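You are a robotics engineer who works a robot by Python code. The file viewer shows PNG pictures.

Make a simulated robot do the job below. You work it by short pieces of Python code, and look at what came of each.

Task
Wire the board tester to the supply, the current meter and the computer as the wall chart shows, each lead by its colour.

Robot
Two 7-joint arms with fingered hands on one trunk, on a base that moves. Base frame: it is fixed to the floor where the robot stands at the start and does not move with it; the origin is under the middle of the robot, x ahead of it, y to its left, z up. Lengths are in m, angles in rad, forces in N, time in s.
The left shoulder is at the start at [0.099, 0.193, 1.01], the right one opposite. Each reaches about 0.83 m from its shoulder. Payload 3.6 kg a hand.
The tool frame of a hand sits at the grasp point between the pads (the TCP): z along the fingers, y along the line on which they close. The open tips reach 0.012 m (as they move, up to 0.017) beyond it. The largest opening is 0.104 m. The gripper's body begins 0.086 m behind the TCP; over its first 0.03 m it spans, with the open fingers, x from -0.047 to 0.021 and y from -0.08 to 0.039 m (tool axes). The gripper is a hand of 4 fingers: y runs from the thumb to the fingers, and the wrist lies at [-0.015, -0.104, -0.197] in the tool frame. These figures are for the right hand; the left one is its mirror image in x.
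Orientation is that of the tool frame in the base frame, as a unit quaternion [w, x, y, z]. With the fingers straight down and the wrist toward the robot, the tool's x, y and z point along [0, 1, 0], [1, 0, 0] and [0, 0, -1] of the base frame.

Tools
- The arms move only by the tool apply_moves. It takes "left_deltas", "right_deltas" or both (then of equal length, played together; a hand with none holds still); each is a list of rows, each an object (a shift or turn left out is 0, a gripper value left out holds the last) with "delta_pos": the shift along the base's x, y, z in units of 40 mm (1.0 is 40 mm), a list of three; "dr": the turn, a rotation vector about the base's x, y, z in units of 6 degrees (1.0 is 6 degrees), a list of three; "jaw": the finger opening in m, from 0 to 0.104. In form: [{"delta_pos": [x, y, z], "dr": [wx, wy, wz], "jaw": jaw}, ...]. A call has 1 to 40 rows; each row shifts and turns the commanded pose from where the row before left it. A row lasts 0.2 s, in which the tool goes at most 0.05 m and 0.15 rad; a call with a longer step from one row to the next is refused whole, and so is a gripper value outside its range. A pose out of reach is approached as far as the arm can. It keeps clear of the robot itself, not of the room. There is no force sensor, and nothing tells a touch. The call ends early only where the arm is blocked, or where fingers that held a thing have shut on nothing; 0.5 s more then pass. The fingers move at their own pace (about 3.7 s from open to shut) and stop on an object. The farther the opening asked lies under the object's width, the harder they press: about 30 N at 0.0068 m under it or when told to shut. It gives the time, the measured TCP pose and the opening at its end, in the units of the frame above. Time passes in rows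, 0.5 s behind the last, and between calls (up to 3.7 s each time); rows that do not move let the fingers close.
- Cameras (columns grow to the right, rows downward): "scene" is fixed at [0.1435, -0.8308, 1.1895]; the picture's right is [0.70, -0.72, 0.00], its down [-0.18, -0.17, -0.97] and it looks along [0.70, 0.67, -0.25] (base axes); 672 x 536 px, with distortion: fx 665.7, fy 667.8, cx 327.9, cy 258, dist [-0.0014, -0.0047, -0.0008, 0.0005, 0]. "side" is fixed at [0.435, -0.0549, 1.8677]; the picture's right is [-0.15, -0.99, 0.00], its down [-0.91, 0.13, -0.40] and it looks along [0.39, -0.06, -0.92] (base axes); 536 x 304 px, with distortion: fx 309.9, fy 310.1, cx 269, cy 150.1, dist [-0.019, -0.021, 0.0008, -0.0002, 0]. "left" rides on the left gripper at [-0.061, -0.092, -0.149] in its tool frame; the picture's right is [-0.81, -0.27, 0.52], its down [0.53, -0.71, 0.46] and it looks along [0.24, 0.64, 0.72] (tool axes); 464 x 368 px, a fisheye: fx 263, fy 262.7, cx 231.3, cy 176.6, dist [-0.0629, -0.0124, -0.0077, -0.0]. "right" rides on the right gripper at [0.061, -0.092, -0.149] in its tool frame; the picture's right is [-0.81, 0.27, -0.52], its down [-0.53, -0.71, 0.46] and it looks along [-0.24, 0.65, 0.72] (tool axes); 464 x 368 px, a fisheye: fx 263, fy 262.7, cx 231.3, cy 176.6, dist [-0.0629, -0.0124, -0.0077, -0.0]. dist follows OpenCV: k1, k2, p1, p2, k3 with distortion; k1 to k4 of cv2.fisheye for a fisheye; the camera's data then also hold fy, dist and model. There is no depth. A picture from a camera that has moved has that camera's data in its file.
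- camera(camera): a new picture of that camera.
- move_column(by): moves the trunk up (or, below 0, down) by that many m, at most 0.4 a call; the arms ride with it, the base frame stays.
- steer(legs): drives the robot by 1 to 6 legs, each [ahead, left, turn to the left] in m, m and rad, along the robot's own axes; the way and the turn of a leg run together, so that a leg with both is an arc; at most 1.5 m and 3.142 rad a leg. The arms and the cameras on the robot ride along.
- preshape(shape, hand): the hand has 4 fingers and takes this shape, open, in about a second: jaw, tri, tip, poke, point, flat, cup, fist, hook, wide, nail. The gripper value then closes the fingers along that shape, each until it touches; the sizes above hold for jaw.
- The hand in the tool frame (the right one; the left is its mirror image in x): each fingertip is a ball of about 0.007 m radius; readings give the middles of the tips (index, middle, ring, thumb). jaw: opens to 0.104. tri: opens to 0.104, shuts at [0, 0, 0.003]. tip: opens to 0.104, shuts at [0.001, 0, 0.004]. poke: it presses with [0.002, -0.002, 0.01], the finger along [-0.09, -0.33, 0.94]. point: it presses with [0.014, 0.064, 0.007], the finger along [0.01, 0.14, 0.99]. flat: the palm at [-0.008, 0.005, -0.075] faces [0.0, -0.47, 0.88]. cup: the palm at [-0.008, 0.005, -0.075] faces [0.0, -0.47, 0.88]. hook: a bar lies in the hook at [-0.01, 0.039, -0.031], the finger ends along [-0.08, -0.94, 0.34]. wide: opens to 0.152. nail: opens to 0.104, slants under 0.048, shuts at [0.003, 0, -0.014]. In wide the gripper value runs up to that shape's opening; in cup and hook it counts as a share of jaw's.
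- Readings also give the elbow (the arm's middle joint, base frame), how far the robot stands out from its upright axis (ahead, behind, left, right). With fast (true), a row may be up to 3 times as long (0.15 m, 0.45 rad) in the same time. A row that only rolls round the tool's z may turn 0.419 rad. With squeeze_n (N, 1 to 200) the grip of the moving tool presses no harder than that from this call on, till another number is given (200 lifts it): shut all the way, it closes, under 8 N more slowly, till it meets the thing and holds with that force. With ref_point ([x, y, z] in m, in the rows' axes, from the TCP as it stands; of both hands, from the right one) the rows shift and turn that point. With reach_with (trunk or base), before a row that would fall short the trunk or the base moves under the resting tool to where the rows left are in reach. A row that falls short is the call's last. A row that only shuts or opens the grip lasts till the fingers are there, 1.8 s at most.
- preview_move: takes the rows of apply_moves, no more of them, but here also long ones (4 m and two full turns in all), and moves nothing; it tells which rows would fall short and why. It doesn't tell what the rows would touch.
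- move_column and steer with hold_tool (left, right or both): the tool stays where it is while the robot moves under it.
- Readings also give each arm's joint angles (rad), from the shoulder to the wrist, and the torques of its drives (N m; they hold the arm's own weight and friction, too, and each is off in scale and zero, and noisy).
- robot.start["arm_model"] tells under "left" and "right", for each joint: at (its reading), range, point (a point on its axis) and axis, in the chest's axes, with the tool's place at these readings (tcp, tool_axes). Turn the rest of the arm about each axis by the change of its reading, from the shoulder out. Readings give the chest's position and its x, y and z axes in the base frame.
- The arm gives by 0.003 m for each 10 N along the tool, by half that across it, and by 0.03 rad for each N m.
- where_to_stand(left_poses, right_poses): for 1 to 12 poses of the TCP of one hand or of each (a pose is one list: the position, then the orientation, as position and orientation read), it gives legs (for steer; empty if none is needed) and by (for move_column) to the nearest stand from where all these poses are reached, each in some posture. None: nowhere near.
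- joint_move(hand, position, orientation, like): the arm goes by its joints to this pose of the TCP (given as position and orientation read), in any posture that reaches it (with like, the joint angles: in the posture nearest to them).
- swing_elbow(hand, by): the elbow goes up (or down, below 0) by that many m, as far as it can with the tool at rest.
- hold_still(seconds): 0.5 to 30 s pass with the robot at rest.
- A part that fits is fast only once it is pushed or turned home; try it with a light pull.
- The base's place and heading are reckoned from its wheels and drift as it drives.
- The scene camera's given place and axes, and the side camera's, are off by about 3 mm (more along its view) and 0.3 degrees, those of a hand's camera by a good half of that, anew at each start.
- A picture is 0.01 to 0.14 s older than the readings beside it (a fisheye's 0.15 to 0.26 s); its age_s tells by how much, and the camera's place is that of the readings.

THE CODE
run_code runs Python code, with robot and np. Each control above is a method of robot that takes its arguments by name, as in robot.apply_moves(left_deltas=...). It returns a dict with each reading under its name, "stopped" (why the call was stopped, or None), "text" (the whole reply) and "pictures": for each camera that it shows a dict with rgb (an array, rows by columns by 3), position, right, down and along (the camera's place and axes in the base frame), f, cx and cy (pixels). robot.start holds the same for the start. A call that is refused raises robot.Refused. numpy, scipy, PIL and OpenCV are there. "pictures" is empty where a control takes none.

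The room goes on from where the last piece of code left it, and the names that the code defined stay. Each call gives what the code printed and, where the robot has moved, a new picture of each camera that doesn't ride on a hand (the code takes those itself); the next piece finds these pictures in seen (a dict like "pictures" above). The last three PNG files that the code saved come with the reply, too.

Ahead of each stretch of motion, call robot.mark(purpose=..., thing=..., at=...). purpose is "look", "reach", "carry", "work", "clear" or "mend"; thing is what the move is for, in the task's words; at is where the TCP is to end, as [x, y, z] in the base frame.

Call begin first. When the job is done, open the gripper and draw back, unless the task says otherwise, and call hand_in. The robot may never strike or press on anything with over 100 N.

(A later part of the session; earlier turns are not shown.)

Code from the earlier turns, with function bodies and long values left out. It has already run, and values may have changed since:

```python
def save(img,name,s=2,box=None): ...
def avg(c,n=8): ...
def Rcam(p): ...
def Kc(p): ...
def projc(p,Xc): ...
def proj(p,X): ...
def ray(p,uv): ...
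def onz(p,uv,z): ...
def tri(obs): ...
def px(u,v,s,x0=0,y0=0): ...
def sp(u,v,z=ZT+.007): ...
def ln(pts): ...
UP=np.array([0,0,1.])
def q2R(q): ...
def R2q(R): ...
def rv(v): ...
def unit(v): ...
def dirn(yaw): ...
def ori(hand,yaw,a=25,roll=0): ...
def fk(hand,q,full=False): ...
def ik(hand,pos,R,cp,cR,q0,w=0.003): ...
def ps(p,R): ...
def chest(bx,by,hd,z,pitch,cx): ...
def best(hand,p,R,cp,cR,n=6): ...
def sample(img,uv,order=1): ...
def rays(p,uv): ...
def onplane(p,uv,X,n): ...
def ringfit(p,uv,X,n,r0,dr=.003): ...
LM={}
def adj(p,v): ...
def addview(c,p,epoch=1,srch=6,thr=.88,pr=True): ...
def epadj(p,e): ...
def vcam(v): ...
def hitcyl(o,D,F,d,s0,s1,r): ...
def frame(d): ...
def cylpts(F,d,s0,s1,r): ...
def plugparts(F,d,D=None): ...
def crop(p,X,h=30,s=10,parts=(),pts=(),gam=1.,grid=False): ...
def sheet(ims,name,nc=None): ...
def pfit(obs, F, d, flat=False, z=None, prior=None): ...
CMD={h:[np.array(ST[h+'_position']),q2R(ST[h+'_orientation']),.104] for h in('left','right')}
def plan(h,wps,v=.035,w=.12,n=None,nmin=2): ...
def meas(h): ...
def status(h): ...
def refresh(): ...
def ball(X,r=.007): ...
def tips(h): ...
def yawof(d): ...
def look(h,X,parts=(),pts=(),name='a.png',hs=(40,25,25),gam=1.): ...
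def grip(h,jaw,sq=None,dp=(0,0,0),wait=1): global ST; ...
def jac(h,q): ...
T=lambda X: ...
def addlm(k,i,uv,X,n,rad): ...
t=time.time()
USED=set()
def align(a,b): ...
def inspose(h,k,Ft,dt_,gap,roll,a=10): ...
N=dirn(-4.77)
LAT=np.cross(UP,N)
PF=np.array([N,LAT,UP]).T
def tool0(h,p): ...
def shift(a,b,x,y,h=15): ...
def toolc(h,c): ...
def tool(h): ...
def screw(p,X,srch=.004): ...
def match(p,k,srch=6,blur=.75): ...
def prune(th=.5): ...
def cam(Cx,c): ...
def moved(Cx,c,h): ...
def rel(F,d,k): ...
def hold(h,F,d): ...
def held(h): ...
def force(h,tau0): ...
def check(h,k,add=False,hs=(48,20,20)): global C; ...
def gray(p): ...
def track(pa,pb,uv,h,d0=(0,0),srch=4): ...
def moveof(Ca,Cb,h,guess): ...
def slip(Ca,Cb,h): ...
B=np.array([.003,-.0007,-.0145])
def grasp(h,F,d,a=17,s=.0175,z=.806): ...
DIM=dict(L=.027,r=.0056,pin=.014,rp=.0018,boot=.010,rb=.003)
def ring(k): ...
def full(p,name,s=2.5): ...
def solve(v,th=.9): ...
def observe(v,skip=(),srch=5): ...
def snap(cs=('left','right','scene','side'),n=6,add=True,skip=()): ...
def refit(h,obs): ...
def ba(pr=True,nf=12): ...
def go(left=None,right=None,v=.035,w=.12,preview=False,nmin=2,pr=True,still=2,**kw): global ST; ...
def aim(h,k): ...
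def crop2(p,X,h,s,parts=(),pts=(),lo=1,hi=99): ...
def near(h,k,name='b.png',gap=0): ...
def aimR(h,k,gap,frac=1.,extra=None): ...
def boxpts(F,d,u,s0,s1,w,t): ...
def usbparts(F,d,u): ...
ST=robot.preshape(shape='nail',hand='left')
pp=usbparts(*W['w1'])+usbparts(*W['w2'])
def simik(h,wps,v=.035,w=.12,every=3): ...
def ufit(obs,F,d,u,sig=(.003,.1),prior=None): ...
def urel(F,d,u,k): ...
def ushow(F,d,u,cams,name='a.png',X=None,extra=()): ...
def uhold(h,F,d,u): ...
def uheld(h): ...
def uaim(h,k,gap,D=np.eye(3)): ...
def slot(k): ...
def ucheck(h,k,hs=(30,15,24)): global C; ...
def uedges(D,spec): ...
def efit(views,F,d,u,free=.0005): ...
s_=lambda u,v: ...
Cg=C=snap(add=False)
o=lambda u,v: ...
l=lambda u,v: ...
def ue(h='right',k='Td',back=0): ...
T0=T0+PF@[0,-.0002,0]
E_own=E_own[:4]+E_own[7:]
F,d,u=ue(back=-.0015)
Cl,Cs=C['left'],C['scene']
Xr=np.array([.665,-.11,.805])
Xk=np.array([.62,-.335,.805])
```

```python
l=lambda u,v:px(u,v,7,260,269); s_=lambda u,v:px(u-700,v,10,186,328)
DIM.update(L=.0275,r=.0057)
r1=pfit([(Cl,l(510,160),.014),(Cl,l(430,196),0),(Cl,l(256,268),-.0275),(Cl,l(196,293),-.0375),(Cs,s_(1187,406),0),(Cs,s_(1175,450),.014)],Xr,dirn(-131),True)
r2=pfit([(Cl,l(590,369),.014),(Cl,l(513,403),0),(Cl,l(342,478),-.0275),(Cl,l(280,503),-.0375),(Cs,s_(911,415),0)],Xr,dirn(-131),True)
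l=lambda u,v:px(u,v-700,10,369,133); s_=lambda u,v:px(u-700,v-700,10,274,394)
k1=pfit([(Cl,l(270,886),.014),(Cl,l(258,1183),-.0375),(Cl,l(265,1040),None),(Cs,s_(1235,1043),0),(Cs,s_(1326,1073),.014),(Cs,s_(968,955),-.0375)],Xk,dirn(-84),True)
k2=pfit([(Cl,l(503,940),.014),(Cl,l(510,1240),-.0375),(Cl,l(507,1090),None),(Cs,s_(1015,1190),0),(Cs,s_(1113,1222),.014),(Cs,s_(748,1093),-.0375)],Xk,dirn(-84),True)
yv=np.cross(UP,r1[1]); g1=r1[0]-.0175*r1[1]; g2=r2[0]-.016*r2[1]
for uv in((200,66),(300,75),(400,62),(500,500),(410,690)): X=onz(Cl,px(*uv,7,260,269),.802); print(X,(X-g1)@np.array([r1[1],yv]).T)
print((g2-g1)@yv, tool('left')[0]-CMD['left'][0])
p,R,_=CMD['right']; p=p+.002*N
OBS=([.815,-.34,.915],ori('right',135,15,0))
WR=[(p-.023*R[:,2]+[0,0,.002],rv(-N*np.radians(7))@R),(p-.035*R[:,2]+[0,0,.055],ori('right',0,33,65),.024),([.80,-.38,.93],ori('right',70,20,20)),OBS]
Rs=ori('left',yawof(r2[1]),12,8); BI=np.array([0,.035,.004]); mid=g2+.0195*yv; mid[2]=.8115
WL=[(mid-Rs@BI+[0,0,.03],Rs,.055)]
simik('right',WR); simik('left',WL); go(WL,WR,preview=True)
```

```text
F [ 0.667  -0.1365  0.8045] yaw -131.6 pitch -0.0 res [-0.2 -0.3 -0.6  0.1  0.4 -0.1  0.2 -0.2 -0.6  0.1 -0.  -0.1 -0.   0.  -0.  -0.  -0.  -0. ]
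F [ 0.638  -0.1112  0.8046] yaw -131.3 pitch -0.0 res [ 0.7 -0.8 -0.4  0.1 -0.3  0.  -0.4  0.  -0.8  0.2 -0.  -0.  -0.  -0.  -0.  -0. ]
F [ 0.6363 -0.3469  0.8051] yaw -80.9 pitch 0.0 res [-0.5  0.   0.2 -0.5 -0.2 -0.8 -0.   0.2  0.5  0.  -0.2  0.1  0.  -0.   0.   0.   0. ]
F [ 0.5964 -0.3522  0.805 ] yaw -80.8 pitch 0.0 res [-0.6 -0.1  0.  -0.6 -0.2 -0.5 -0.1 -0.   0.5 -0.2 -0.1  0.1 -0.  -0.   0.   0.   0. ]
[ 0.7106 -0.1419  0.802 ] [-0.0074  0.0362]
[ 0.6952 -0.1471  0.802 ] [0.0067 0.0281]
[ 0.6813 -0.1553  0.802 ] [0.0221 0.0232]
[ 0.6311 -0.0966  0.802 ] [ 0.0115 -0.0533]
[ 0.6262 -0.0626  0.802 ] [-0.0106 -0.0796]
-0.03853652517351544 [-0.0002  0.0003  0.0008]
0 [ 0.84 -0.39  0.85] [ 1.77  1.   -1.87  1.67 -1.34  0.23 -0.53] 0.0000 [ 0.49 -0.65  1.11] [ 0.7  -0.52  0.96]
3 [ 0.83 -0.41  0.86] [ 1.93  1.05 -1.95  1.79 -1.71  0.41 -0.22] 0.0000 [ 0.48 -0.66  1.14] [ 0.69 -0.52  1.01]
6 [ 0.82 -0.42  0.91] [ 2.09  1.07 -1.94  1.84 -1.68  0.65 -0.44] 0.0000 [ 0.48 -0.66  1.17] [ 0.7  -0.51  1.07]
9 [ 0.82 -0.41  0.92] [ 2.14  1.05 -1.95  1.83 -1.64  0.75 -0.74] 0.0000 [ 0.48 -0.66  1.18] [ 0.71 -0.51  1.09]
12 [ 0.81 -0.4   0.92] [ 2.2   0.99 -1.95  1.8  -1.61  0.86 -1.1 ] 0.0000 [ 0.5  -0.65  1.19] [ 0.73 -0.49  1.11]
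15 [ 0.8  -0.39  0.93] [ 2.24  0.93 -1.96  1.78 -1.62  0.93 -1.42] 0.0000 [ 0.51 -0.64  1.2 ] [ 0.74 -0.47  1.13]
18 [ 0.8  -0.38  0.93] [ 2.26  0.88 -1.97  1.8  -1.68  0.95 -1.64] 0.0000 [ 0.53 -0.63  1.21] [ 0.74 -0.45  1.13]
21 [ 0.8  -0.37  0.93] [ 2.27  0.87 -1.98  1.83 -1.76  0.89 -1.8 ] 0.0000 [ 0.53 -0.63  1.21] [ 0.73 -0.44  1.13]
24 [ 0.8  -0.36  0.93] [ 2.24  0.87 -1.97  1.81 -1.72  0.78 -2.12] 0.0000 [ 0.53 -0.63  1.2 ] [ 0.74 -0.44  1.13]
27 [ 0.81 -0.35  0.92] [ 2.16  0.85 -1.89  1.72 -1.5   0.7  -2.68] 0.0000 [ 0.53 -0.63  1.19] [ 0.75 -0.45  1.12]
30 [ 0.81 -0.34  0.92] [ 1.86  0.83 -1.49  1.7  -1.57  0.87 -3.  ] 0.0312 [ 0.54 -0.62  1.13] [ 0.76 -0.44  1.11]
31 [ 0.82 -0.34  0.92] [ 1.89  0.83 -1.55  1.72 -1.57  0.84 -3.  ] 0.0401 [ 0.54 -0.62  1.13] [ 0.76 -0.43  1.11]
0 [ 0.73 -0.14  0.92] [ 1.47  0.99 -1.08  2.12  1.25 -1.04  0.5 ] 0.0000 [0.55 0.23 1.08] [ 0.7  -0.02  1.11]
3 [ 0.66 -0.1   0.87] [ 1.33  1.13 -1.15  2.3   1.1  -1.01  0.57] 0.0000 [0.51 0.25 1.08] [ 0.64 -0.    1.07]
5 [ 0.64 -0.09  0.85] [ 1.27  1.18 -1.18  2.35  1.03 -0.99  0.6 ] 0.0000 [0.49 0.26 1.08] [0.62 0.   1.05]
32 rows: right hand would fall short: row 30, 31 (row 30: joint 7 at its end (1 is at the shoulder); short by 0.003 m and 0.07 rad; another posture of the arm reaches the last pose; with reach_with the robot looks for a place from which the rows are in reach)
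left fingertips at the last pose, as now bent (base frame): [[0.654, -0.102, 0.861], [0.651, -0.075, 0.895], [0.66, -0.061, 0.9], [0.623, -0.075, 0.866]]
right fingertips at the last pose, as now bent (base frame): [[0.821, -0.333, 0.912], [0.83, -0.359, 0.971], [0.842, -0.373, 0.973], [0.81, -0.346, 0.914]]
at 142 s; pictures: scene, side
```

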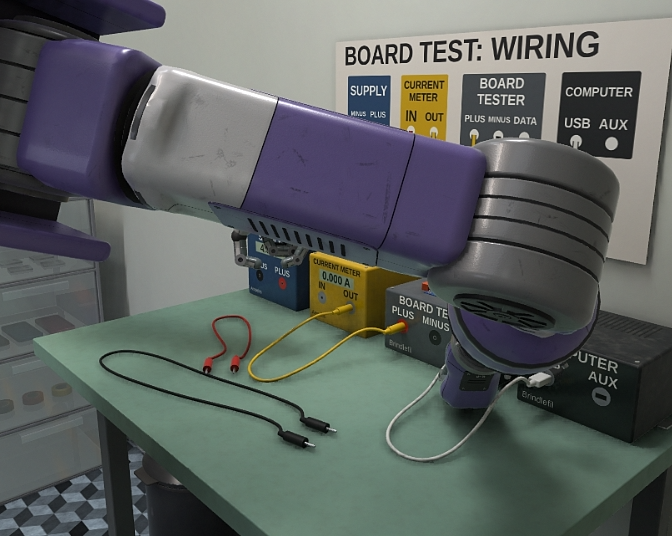

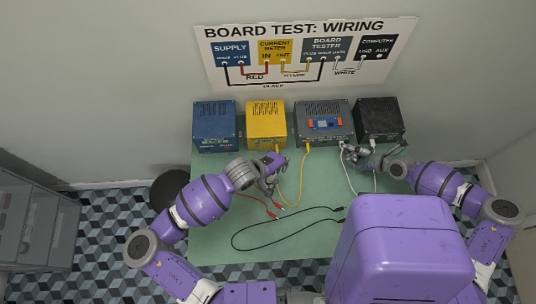

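```python
import inspect
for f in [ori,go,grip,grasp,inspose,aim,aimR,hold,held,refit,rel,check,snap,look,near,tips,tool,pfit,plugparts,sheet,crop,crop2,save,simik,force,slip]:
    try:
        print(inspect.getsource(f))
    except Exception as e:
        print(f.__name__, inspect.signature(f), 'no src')
print(CMD)
print(WL)
```

```text
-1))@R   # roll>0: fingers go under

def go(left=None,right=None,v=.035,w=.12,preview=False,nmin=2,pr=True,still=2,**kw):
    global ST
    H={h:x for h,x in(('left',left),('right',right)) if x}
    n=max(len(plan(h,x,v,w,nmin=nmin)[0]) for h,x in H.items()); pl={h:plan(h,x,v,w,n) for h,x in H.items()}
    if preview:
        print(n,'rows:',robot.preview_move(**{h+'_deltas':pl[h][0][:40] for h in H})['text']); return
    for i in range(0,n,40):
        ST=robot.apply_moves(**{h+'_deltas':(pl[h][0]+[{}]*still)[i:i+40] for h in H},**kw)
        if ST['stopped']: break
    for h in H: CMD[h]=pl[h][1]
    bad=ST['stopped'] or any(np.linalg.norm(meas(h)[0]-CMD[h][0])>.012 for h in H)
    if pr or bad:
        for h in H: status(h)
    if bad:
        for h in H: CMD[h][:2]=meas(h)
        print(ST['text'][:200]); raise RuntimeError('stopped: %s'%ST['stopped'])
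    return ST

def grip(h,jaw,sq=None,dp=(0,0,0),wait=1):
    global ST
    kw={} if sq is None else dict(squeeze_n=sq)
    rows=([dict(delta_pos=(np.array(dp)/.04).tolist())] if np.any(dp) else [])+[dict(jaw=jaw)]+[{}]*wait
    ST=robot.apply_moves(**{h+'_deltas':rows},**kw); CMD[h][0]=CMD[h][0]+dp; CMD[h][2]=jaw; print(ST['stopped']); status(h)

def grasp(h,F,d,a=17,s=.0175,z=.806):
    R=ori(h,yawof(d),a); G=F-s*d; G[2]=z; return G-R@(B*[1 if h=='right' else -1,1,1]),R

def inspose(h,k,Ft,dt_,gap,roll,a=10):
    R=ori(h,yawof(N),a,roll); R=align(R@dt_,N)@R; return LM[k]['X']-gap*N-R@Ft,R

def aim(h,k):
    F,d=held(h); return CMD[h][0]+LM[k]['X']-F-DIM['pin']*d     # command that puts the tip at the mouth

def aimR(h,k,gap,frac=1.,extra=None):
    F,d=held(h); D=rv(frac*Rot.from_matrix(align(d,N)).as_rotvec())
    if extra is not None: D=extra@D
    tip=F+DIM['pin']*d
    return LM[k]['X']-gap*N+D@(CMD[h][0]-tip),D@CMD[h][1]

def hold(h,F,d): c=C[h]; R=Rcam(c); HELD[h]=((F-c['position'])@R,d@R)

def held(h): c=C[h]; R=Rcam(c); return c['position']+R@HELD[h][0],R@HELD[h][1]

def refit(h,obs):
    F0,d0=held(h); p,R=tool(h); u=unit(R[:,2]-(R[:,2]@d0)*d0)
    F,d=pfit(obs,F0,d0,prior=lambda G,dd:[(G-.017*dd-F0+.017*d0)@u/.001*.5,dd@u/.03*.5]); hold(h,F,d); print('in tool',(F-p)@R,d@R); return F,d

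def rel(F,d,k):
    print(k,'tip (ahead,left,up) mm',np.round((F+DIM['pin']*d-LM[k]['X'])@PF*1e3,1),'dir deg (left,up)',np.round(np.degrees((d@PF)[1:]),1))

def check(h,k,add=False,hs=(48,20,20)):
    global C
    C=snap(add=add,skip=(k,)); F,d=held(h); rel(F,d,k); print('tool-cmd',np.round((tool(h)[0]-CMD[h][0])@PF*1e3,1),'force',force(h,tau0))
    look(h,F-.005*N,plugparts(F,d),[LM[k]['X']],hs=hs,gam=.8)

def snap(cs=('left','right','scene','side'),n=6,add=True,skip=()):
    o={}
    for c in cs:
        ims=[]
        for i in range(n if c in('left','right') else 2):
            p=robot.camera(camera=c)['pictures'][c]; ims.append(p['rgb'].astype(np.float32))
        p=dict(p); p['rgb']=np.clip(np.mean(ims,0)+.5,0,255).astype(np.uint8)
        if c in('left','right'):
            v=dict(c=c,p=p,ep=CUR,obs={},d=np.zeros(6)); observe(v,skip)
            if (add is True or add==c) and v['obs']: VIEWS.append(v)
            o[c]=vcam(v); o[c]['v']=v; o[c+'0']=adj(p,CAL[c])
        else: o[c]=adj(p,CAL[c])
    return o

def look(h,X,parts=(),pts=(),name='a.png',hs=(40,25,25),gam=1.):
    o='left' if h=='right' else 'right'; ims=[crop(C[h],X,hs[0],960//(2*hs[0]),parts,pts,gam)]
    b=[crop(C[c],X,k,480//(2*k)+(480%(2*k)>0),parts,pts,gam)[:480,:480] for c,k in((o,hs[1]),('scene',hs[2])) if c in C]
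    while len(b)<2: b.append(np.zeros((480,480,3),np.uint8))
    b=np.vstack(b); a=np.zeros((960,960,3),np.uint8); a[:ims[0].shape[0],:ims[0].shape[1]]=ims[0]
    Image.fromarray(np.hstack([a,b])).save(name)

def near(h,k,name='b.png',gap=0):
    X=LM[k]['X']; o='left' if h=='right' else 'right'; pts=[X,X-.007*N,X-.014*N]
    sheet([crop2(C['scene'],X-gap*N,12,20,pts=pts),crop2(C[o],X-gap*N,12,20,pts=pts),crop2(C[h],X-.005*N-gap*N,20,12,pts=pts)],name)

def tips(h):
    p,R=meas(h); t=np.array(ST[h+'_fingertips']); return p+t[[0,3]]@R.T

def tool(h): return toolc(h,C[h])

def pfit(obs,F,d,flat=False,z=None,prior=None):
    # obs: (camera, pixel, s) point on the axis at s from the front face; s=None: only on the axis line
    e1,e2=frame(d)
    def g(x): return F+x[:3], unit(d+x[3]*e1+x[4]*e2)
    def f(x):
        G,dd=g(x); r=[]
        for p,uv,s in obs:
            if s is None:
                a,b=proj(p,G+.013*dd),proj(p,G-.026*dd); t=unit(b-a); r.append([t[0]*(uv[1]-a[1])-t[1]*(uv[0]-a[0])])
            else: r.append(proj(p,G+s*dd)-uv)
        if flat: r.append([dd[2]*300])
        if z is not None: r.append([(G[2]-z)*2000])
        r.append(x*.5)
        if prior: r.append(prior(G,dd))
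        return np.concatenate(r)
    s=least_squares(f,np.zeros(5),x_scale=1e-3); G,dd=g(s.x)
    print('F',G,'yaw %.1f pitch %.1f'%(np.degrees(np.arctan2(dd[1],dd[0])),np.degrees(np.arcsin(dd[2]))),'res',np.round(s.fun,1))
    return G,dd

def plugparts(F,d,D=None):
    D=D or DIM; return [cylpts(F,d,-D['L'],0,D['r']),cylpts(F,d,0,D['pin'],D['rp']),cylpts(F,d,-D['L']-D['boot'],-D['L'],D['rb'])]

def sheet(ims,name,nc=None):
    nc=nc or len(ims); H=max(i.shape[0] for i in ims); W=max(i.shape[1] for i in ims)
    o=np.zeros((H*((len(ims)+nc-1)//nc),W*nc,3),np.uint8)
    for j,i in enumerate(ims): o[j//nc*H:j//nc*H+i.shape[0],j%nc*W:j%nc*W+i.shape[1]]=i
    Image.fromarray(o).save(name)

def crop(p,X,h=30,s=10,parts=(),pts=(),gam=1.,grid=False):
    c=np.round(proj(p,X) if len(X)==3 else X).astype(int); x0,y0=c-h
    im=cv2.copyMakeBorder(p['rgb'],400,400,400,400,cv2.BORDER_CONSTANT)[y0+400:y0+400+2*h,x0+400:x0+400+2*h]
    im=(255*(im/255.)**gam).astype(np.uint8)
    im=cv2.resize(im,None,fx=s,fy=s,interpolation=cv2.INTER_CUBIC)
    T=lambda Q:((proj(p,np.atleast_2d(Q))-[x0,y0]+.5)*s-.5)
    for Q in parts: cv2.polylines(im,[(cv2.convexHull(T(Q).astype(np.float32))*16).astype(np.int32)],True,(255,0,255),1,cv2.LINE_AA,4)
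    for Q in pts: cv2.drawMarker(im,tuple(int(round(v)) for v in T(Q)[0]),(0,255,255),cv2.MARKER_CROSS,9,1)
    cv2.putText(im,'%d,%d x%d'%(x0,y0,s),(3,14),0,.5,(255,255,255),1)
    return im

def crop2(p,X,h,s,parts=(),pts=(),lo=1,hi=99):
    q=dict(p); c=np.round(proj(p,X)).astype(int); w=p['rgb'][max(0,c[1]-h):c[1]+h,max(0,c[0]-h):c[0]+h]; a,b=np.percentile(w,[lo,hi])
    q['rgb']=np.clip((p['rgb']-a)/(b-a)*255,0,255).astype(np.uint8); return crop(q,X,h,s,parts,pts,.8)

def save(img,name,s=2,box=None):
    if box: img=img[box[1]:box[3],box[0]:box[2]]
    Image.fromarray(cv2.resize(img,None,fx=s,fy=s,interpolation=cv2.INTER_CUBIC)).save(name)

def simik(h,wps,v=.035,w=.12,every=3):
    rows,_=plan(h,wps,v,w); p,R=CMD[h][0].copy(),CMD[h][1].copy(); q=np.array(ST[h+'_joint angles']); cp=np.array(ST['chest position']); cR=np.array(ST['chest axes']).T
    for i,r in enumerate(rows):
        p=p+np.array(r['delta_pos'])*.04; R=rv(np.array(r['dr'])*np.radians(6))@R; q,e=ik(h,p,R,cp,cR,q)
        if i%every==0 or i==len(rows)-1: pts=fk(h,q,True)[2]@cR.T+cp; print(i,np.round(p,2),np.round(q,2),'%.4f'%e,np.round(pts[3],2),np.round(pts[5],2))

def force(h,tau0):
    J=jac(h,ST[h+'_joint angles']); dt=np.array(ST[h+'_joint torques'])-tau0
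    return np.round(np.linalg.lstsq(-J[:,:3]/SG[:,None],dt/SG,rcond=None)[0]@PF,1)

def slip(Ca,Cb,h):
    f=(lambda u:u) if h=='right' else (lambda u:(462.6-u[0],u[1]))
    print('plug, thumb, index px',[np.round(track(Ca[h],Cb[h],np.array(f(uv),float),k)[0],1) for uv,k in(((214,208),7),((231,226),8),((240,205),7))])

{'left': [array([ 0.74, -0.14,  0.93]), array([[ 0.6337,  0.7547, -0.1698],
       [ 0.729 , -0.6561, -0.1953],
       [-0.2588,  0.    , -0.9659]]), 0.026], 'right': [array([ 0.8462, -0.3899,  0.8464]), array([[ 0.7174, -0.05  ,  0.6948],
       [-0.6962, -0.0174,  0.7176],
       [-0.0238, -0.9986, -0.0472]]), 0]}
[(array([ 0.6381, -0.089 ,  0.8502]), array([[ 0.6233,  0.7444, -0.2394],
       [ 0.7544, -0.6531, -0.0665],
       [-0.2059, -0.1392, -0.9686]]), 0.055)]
at 142 s; pictures: none, as the robot has not moved
```

```python
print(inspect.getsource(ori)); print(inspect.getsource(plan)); print(B, mid, BI, Rs)
rad=np.radians
p,R=CMD['right']
for yw,a_,pos in[(120,15,[.815,-.33,.915]),(110,20,[.83,-.33,.915]),(100,20,[.83,-.32,.915])]:
    OBS=(np.array(pos),ori('right',yw,a_),None)
    WR=[(p-.023*R[:,2]+[0,0,.002], rv(-N*rad(7))@R,.016),(p-.035*R[:,2]+[0,0,.055],ori('right',0,33,65),.024),(np.array([.80,-.38,.93]),ori('right',70,20,20),.024),(OBS[0],OBS[1],.024)]
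    go(right=WR,preview=True)
    cp=OBS[0]+OBS[1]@np.array([.061,-.092,-.149]); print('cam',cp,'along',OBS[1]@np.array([-.24,.65,.72]))
    for k in('Sp','Mi','Sm'):
        v=unit(LM[k]['X']-cp); print(k,np.round(v@PF,2),np.linalg.norm(LM[k]['X']-cp),np.degrees(np.arccos(v@(OBS[1]@np.array([-.24,.65,.72])))))
C=snap(add=False)
save(C['scene']['rgb'],'a.png',2); save(C['side']['rgb'],'b.png',3); save(C['left']['rgb'],'c.png',3)
```

```text
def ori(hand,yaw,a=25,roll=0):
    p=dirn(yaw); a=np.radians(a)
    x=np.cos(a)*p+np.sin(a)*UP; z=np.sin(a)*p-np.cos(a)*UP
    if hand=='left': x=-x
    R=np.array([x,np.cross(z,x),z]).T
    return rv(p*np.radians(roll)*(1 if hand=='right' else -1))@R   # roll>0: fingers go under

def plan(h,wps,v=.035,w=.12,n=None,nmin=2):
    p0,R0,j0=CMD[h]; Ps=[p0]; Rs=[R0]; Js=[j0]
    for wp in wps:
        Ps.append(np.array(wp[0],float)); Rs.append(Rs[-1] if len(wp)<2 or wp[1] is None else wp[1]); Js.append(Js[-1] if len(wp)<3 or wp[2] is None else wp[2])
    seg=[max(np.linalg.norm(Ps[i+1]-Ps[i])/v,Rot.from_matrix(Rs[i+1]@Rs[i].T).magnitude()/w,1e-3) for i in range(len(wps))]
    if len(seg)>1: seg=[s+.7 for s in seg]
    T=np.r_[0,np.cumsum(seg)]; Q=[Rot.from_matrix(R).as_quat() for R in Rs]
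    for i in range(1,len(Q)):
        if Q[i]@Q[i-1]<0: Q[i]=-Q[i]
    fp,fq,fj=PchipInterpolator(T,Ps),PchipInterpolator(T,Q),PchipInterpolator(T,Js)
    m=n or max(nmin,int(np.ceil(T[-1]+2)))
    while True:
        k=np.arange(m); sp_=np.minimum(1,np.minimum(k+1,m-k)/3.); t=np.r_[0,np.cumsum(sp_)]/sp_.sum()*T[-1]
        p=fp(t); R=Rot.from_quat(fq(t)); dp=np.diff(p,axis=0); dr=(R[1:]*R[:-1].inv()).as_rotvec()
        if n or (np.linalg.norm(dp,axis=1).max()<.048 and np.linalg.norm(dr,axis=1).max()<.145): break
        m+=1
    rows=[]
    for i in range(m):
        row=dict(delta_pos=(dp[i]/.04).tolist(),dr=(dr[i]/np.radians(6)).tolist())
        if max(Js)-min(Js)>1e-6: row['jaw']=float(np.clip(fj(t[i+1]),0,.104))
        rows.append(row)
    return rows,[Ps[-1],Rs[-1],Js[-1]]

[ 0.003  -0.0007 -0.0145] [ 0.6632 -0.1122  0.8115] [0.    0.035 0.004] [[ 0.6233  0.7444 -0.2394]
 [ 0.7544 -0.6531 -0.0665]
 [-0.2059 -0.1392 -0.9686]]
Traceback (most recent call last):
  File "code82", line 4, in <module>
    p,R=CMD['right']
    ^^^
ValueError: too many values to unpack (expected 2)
at 142 s; pictures: none, as the robot has not moved
```

```python
p,R=CMD['right'][:2]
for yw,a_,pos in[(120,15,[.815,-.33,.915]),(110,20,[.83,-.33,.915]),(100,20,[.83,-.32,.915])]:
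    OBS=(np.array(pos),ori('right',yw,a_),None)
    WR=[(p-.023*R[:,2]+[0,0,.002], rv(-N*rad(7))@R,.016),(p-.035*R[:,2]+[0,0,.055],ori('right',0,33,65),.024),(np.array([.80,-.38,.93]),ori('right',70,20,20),.024),(OBS[0],OBS[1],.024)]
    go(right=WR,preview=True)
    cp=OBS[0]+OBS[1]@np.array([.061,-.092,-.149]); print('cam',cp,'along',OBS[1]@np.array([-.24,.65,.72]))
    for k in('Sp','Mi','Sm'):
        v=unit(LM[k]['X']-cp); print(k,np.round(v@PF,2),np.linalg.norm(LM[k]['X']-cp),np.degrees(np.arccos(v@(OBS[1]@np.array([-.24,.65,.72])))))
C=snap(add=False)
save(C['scene']['rgb'],'a.png',2); save(C['side']['rgb'],'b.png',3); save(C['left']['rgb'],'c.png',3)
```

```text
30 rows: every row is in reach
right fingertips at the last pose, as now bent (base frame): [[0.823, -0.324, 0.912], [0.825, -0.352, 0.971], [0.832, -0.369, 0.973], [0.809, -0.334, 0.914]]
cam [ 0.7251 -0.3584  1.0747] along [ 0.5857  0.2856 -0.7576]
Sp [ 0.31  0.82 -0.48] 0.4829063984678453 36.08926534932164
Mi [ 0.37  0.72 -0.58] 0.39752372946398196 27.180272256257272
Sm [ 0.27  0.86 -0.43] 0.5419291625892083 40.25003919628754
29 rows: every row is in reach
right fingertips at the last pose, as now bent (base frame): [[0.839, -0.325, 0.912], [0.838, -0.357, 0.968], [0.842, -0.375, 0.969], [0.823, -0.332, 0.914]]
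cam [ 0.7414 -0.3555  1.0759] along [ 0.6037  0.2418 -0.7587]
Sp [ 0.28  0.83 -0.49] 0.47534269949952324 39.40040921611022
Mi [ 0.34  0.73 -0.6 ] 0.38948944515561384 30.578421225880593
Sm [ 0.25  0.87 -0.43] 0.5346481055588241 43.51158771424478
28 rows: every row is in reach
right fingertips at the last pose, as now bent (base frame): [[0.84, -0.317, 0.912], [0.833, -0.349, 0.968], [0.834, -0.367, 0.969], [0.823, -0.322, 0.914]]
cam [ 0.7383 -0.3297  1.0759] along [ 0.6365  0.1333 -0.7587]
Sp [ 0.3   0.81 -0.51] 0.4560651830143221 43.67050386222907
Mi [ 0.37  0.69 -0.62] 0.3732598760264996 33.99873153432872
Sm [ 0.27  0.85 -0.45] 0.514139357703075 48.16082791389893
left Tm Ca c2 c3 t0 t1 t2 t4 pT1 pT2 pC1 pC2 sT2 sC1 bT3 bT4 d [ 0.3  0.6  0.1 -1.   0.4  1.4] rms 0.07
right t2 t4 pM2 pT1 pT3 pC1 sT2 sC1 bT4 d [ 0.5 -0.8 -0.5 -0.5  0.2  0.7] rms 0.09
at 142 s; pictures: scene, side, a.png, b.png, c.png
```

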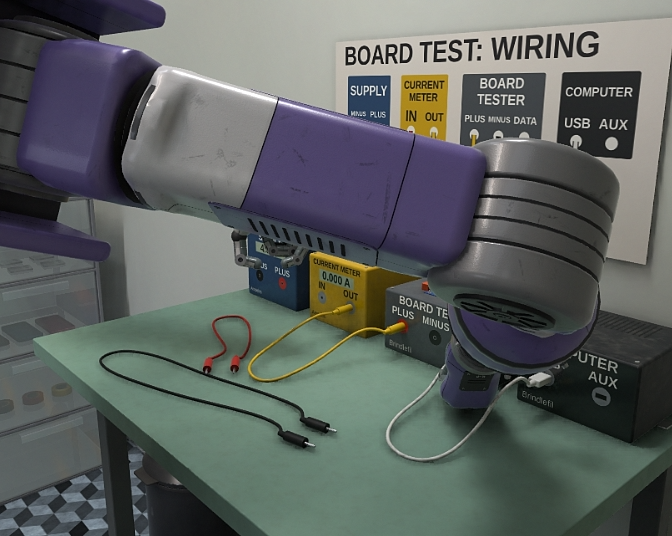

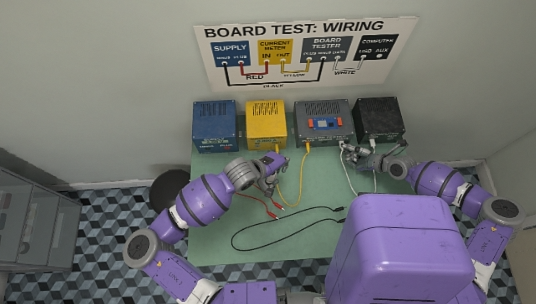

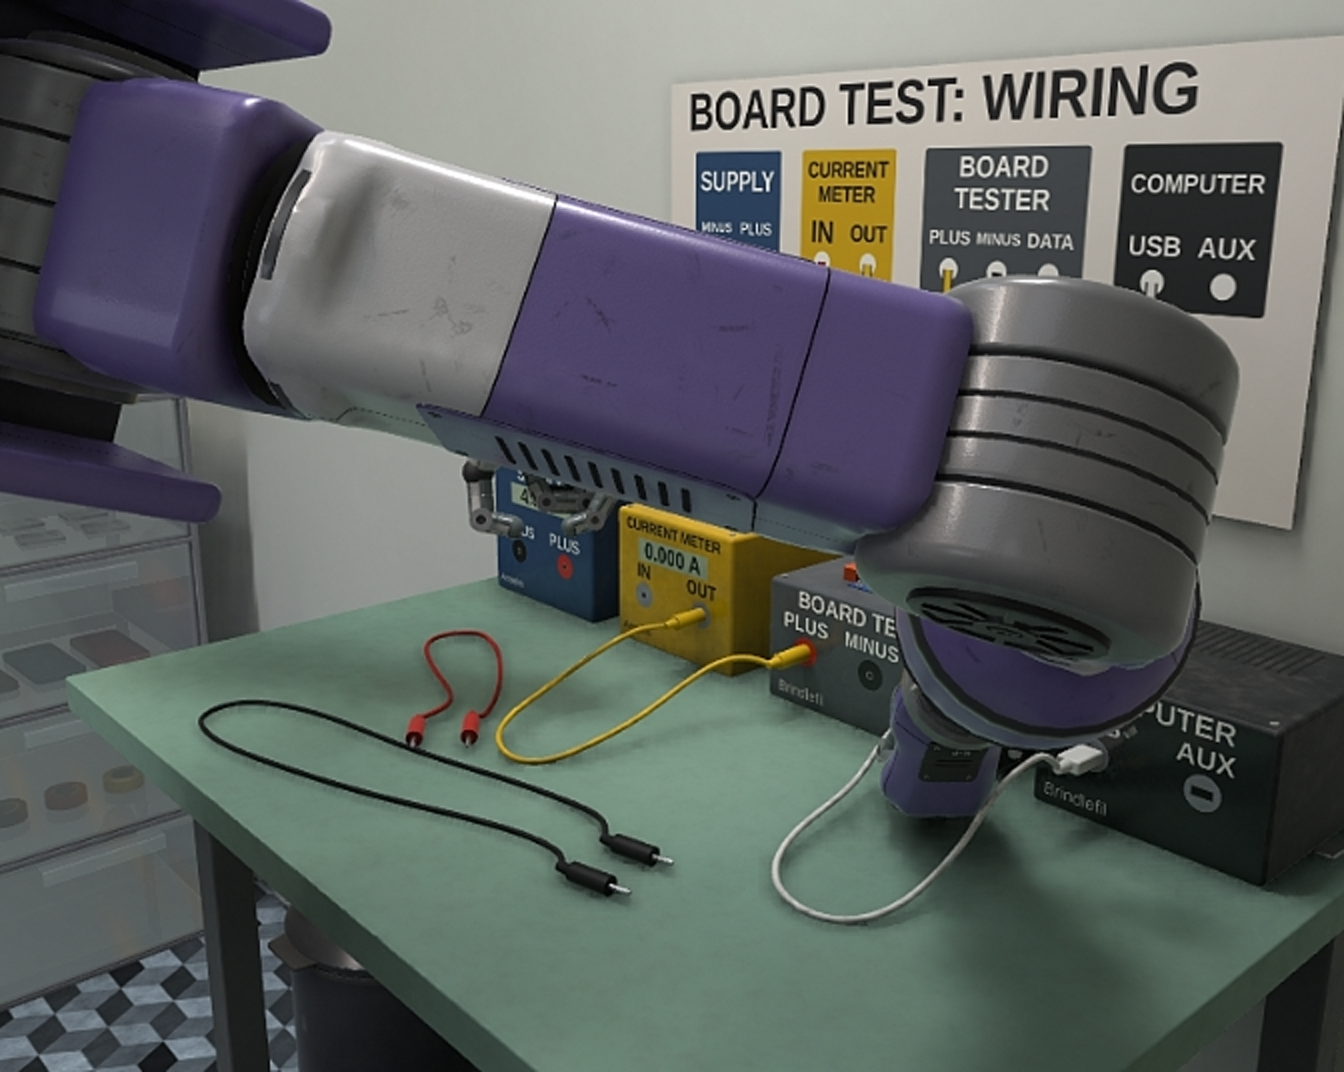

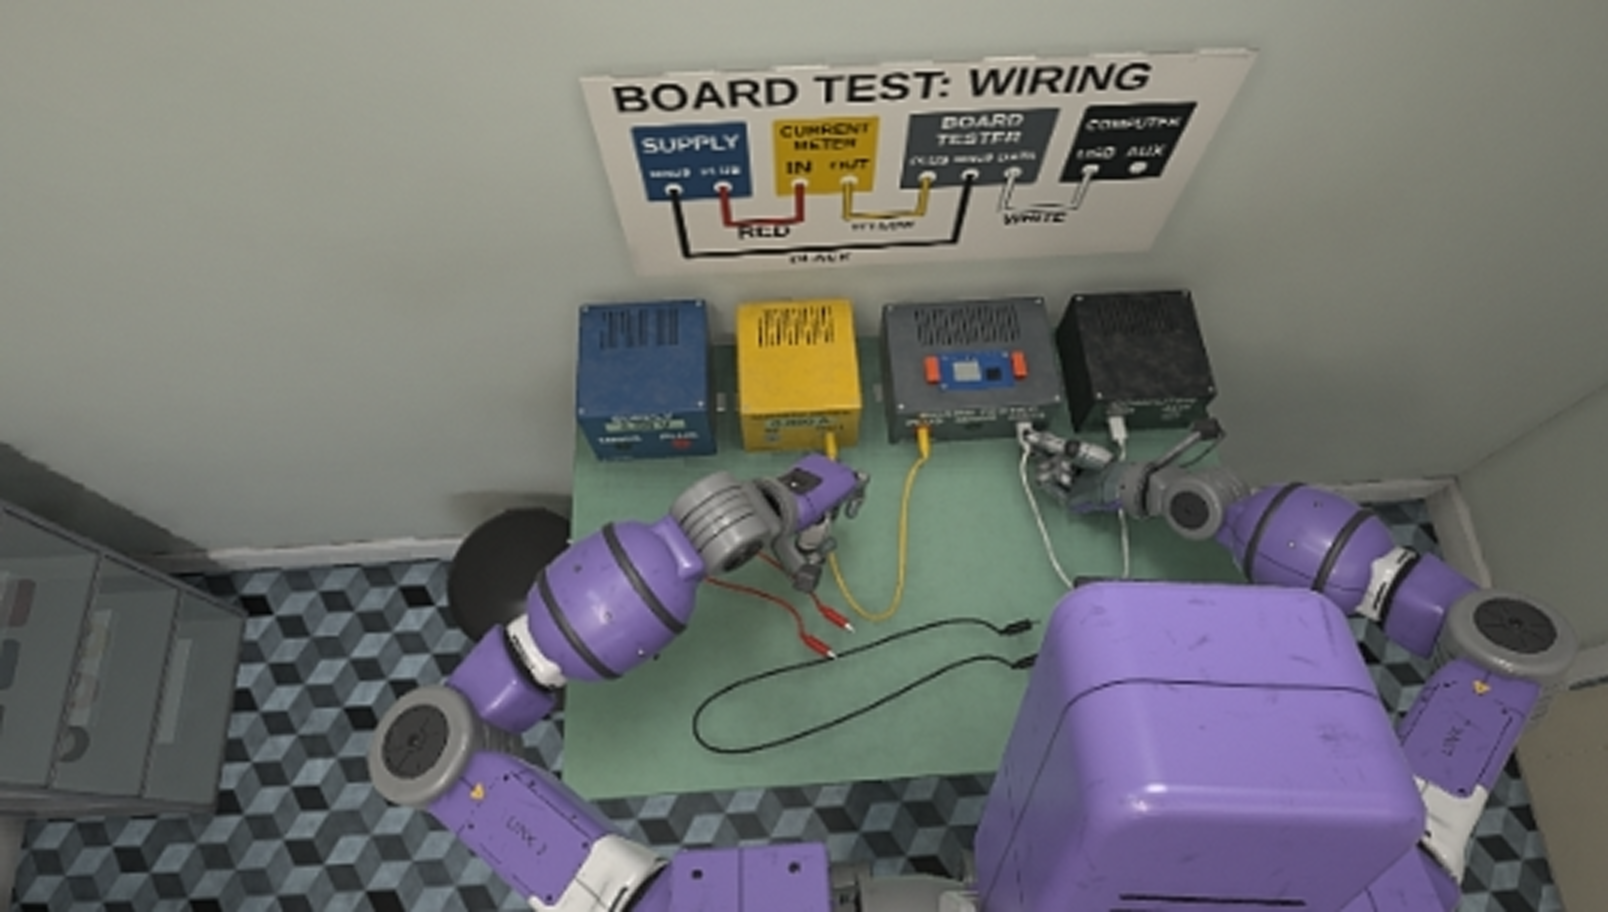

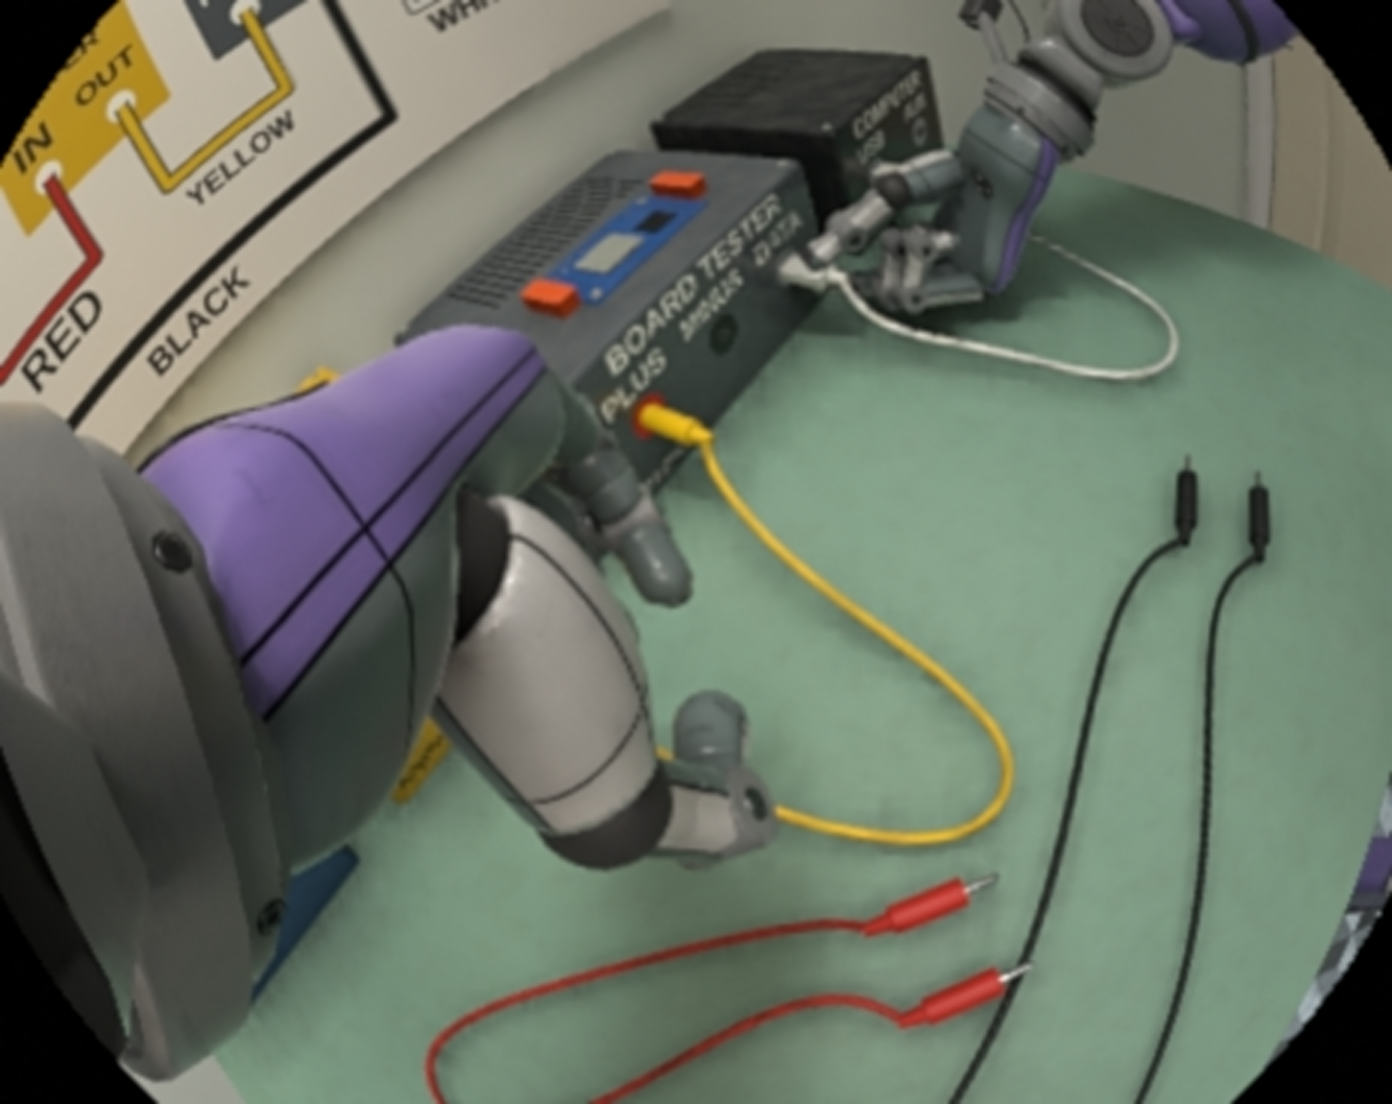

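```python
OBS=(np.array([.815,-.33,.915]),ori('right',120,15),.024)
robot.mark(purpose='clear',thing='white lead in the tester DATA socket',at=OBS[0].tolist())
grip('right',.016,dp=.002*N,wait=0)
USED.add('Td')
p,R=CMD['right'][:2]
WR=[(p-.023*R[:,2]+[0,0,.002], rv(-N*rad(7))@R,.016),(p-.035*R[:,2]+[0,0,.055],ori('right',0,33,65),.024),(np.array([.80,-.38,.93]),ori('right',70,20,20),.024),OBS]
go(right=WR,still=0)
robot.mark(purpose='reach',thing='red lead plug',at=WL[0][0].tolist())
go(left=WL)
print(ST['left_fingertips'])
C=snap(add=True)
save(C['right']['rgb'],'a.png',3); save(C['left']['rgb'],'c.png',3)
```

```text
None
right t 143.5 pos [ 0.8492 -0.3899  0.8465] err mm [1.  0.2 0.1] deg [ 0.1 -0.1 -0.2] w 0.0147 
  q [1.723, 0.986, -1.799, 1.637, -1.255, 0.248, -0.623] tau [10.14, 2.97, 7.45, 1.04, 0.09, -0.38, -0.08] elbow [0.4905, -0.6508, 1.1021] 
  tips [[-0.0004, 0.014, 0.0039], [-0.0091, -0.0038, -0.0492], [-0.0252, -0.0063, -0.0569], [-0.0004, -0.0148, 0.0027]]
right t 150.0 pos [ 0.8164 -0.3311  0.9172] err mm [ 1.4 -1.1  2.2] deg [-0.  0. -0.] w 0.0219 
  q [2.197, 0.798, -1.986, 1.702, -1.436, 0.56, -2.836] tau [11.84, -1.12, 8.06, 0.02, 0.13, -0.42, 0.09] elbow [0.5471, -0.6114, 1.193] 
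  tips [[-0.0003, 0.0192, 0.0035], [-0.0084, -0.0038, -0.0471], [-0.0249, -0.0073, -0.0564], [0.0007, -0.0193, 0.0029]]
left t 151.6 pos [ 0.6361 -0.0867  0.8522] err mm [-2.   2.3  2. ] deg [-0.3 -0.2  0.4] w 0.0543 
  q [1.25, 1.197, -1.152, 2.37, 1.03, -0.99, 0.607] tau [8.75, 5.67, 7.74, 1.35, 0.07, 0.49, 0.21] elbow [0.4854, 0.2652, 1.0758] 
  tips [[0.0001, 0.0348, -0.0087], [0.0085, -0.0045, -0.0484], [0.024, -0.007, -0.0558], [0.0, -0.0361, -0.0099]]
[[0.0001, 0.0348, -0.0087], [0.0085, -0.0045, -0.0484], [0.024, -0.007, -0.0558], [0.0, -0.0361, -0.0099]]
left Tm t1 t2 pM1 pM2 pT1 pT2 vM2 sT1 bT4 d [-0.4 -0.4  0.4 -0.2 -4.4  1.8] rms 0.07
right Sm Sp Mi c5 t1 t2 t3 t4 pS pM1 pM2 pT1 pC1 sS2 sM1 sM2 sT1 sT2 sC1 d [ 0.2  0.7  0.2 -0.8 -0.2 -0.4] rms 0.12
at 152 s; pictures: scene, side, a.png, c.png
```

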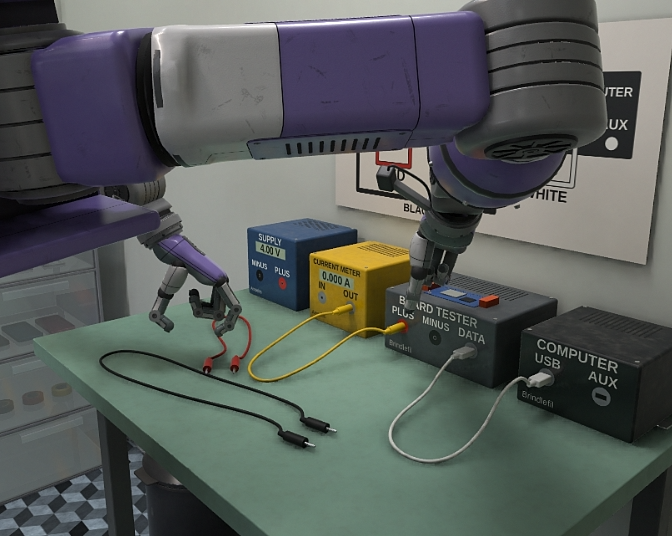

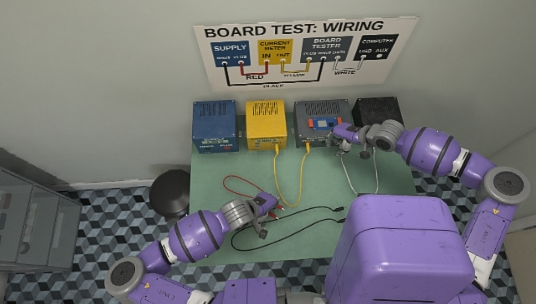

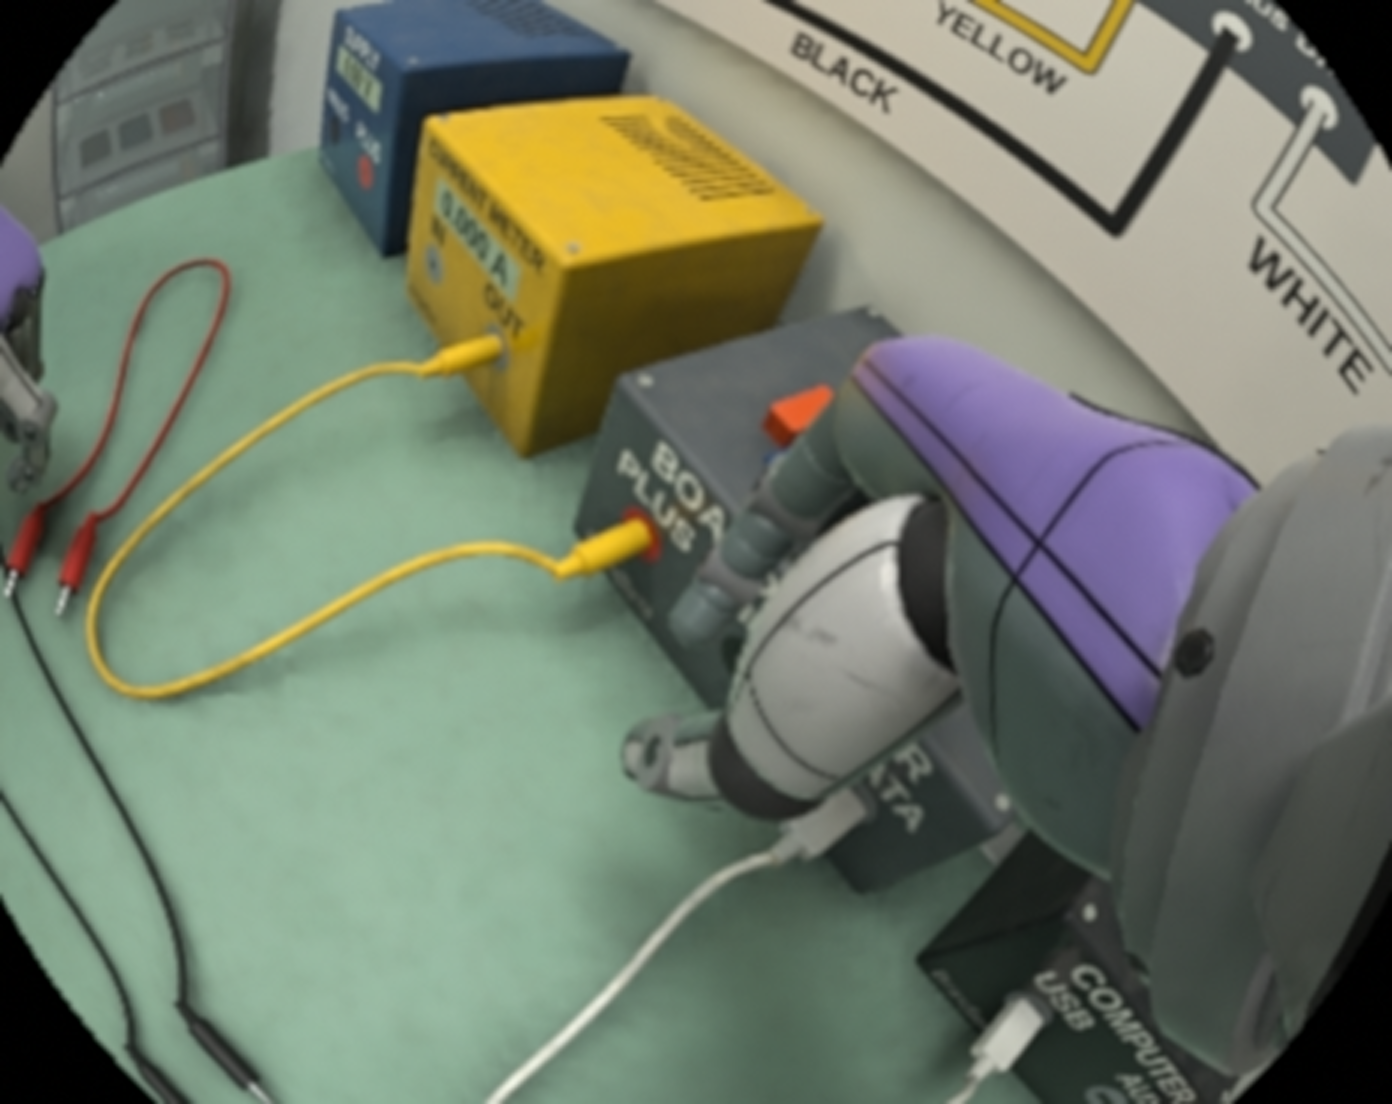

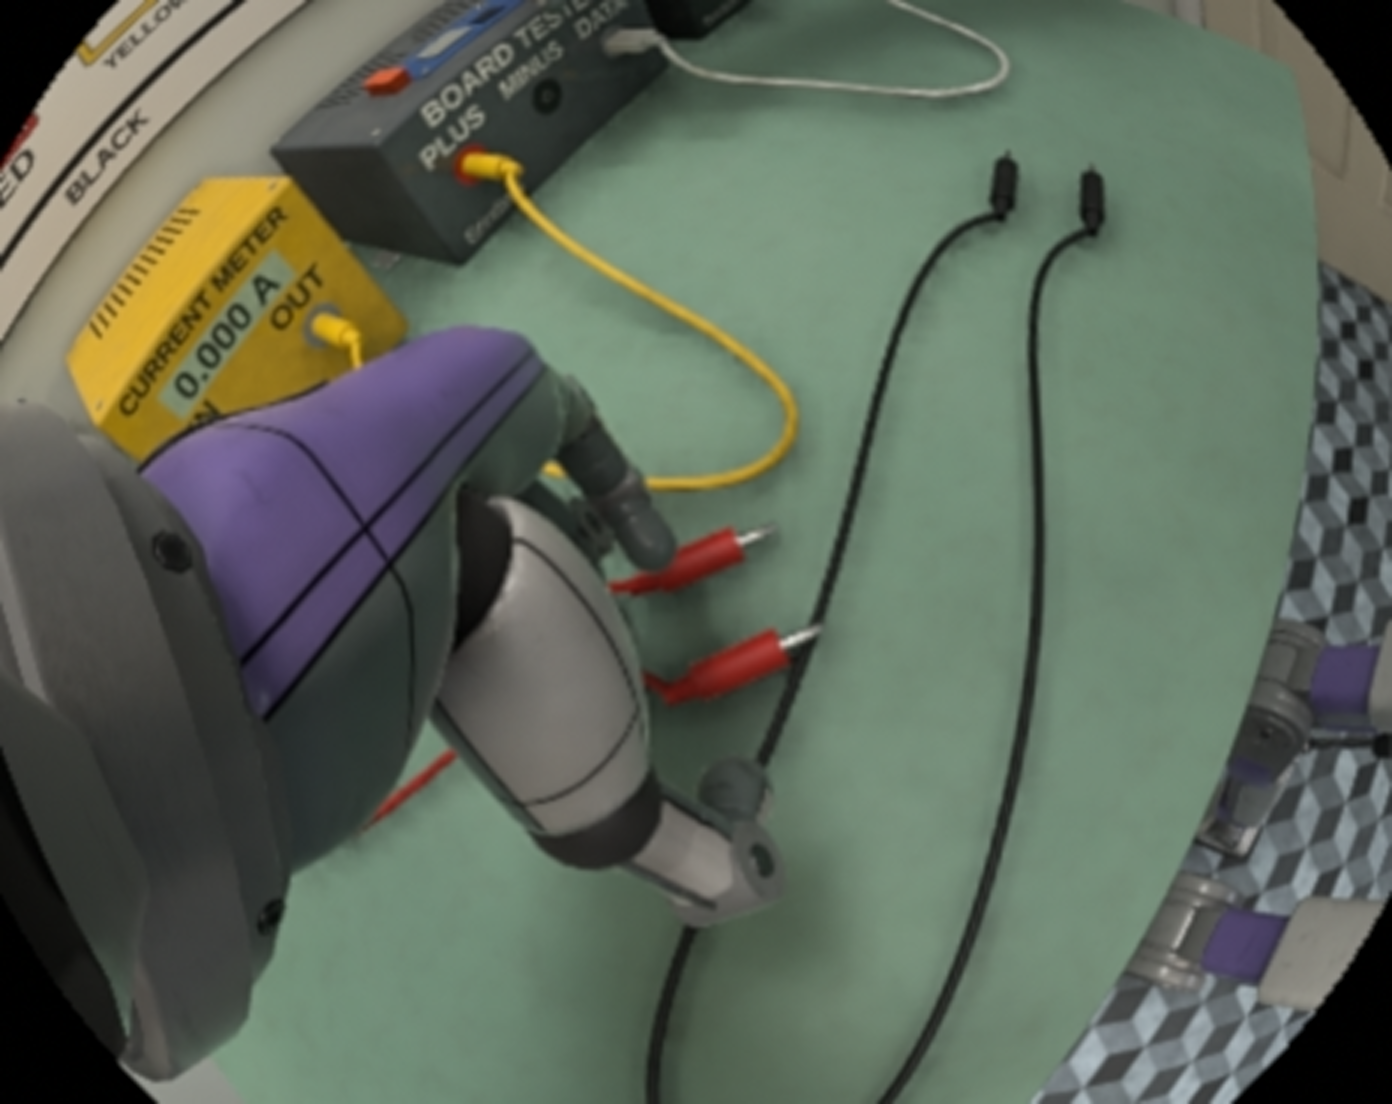

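```python
ST=robot.camera(camera='left'); status('left')
p,R=tool('left'); print((p-CMD['left'][0])*1e3)
t=tips('left'); print(t)
print(r1,r2)
pp=plugparts(*r1)+plugparts(*r2)
sheet([crop(C['scene'],t.mean(0)-[0,0,.015],70,7,pp,t),crop(C['left'],mid,70,7,pp,t)],'a.png')
```

```text
Traceback (most recent call last):
  File "code85", line 2, in <module>
    ST=robot.camera(camera='left'); status('left')
                                    ~~~~~~^^^^^^^^
  File "code11", line 52, in status
    p,R=meas(h); print(h,'t',ST['t'],'pos',p,'err mm',np.round((p-CMD[h][0])*1e3,1),'deg',np.round(np.degrees(Rot.from_matrix(R@CMD[h][1].T).as_rotvec()),1),'w',ST[h+'_grip_width'],'\n  q',ST[h+'_joint angles'],'tau',ST[h+'_joint torques'],'elbow',ST[h+'_elbow'],'\n  tips',ST[h+'_fingertips'])
        ~~~~^^^
  File "code11", line 50, in meas
    def meas(h): return np.array(ST[h+'_position']),q2R(ST[h+'_orientation'])
                                 ~~^^^^^^^^^^^^^^^
KeyError: 'left_position'
at 152 s; pictures: none, as the robot has not moved
```

```python
print([k for k in ST.keys()])
p,R=tool('left'); print((p-CMD['left'][0])*1e3)
TI=np.array([[0.0001, 0.0348, -0.0087],[0.0, -0.0361, -0.0099]]); t=p+TI@R.T; print(t)
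print(r1,r2)
pp=plugparts(*r1)+plugparts(*r2)
sheet([crop(C['scene'],t.mean(0)-[0,0,.015],70,7,pp,t),crop(C['left'],mid,70,7,pp,t)],'a.png')
```

```text
['stopped', 'text', 'taken', 'pictures']
[ 0.3118 -0.2678  1.4885]
[[ 0.6664 -0.1113  0.8557]
 [ 0.6137 -0.065   0.8659]]
(array([ 0.667 , -0.1365,  0.8045]), array([-0.6645, -0.7473, -0.    ])) (array([ 0.638 , -0.1112,  0.8046]), array([-0.6595, -0.7517, -0.    ]))
at 152 s; pictures: a.png
```

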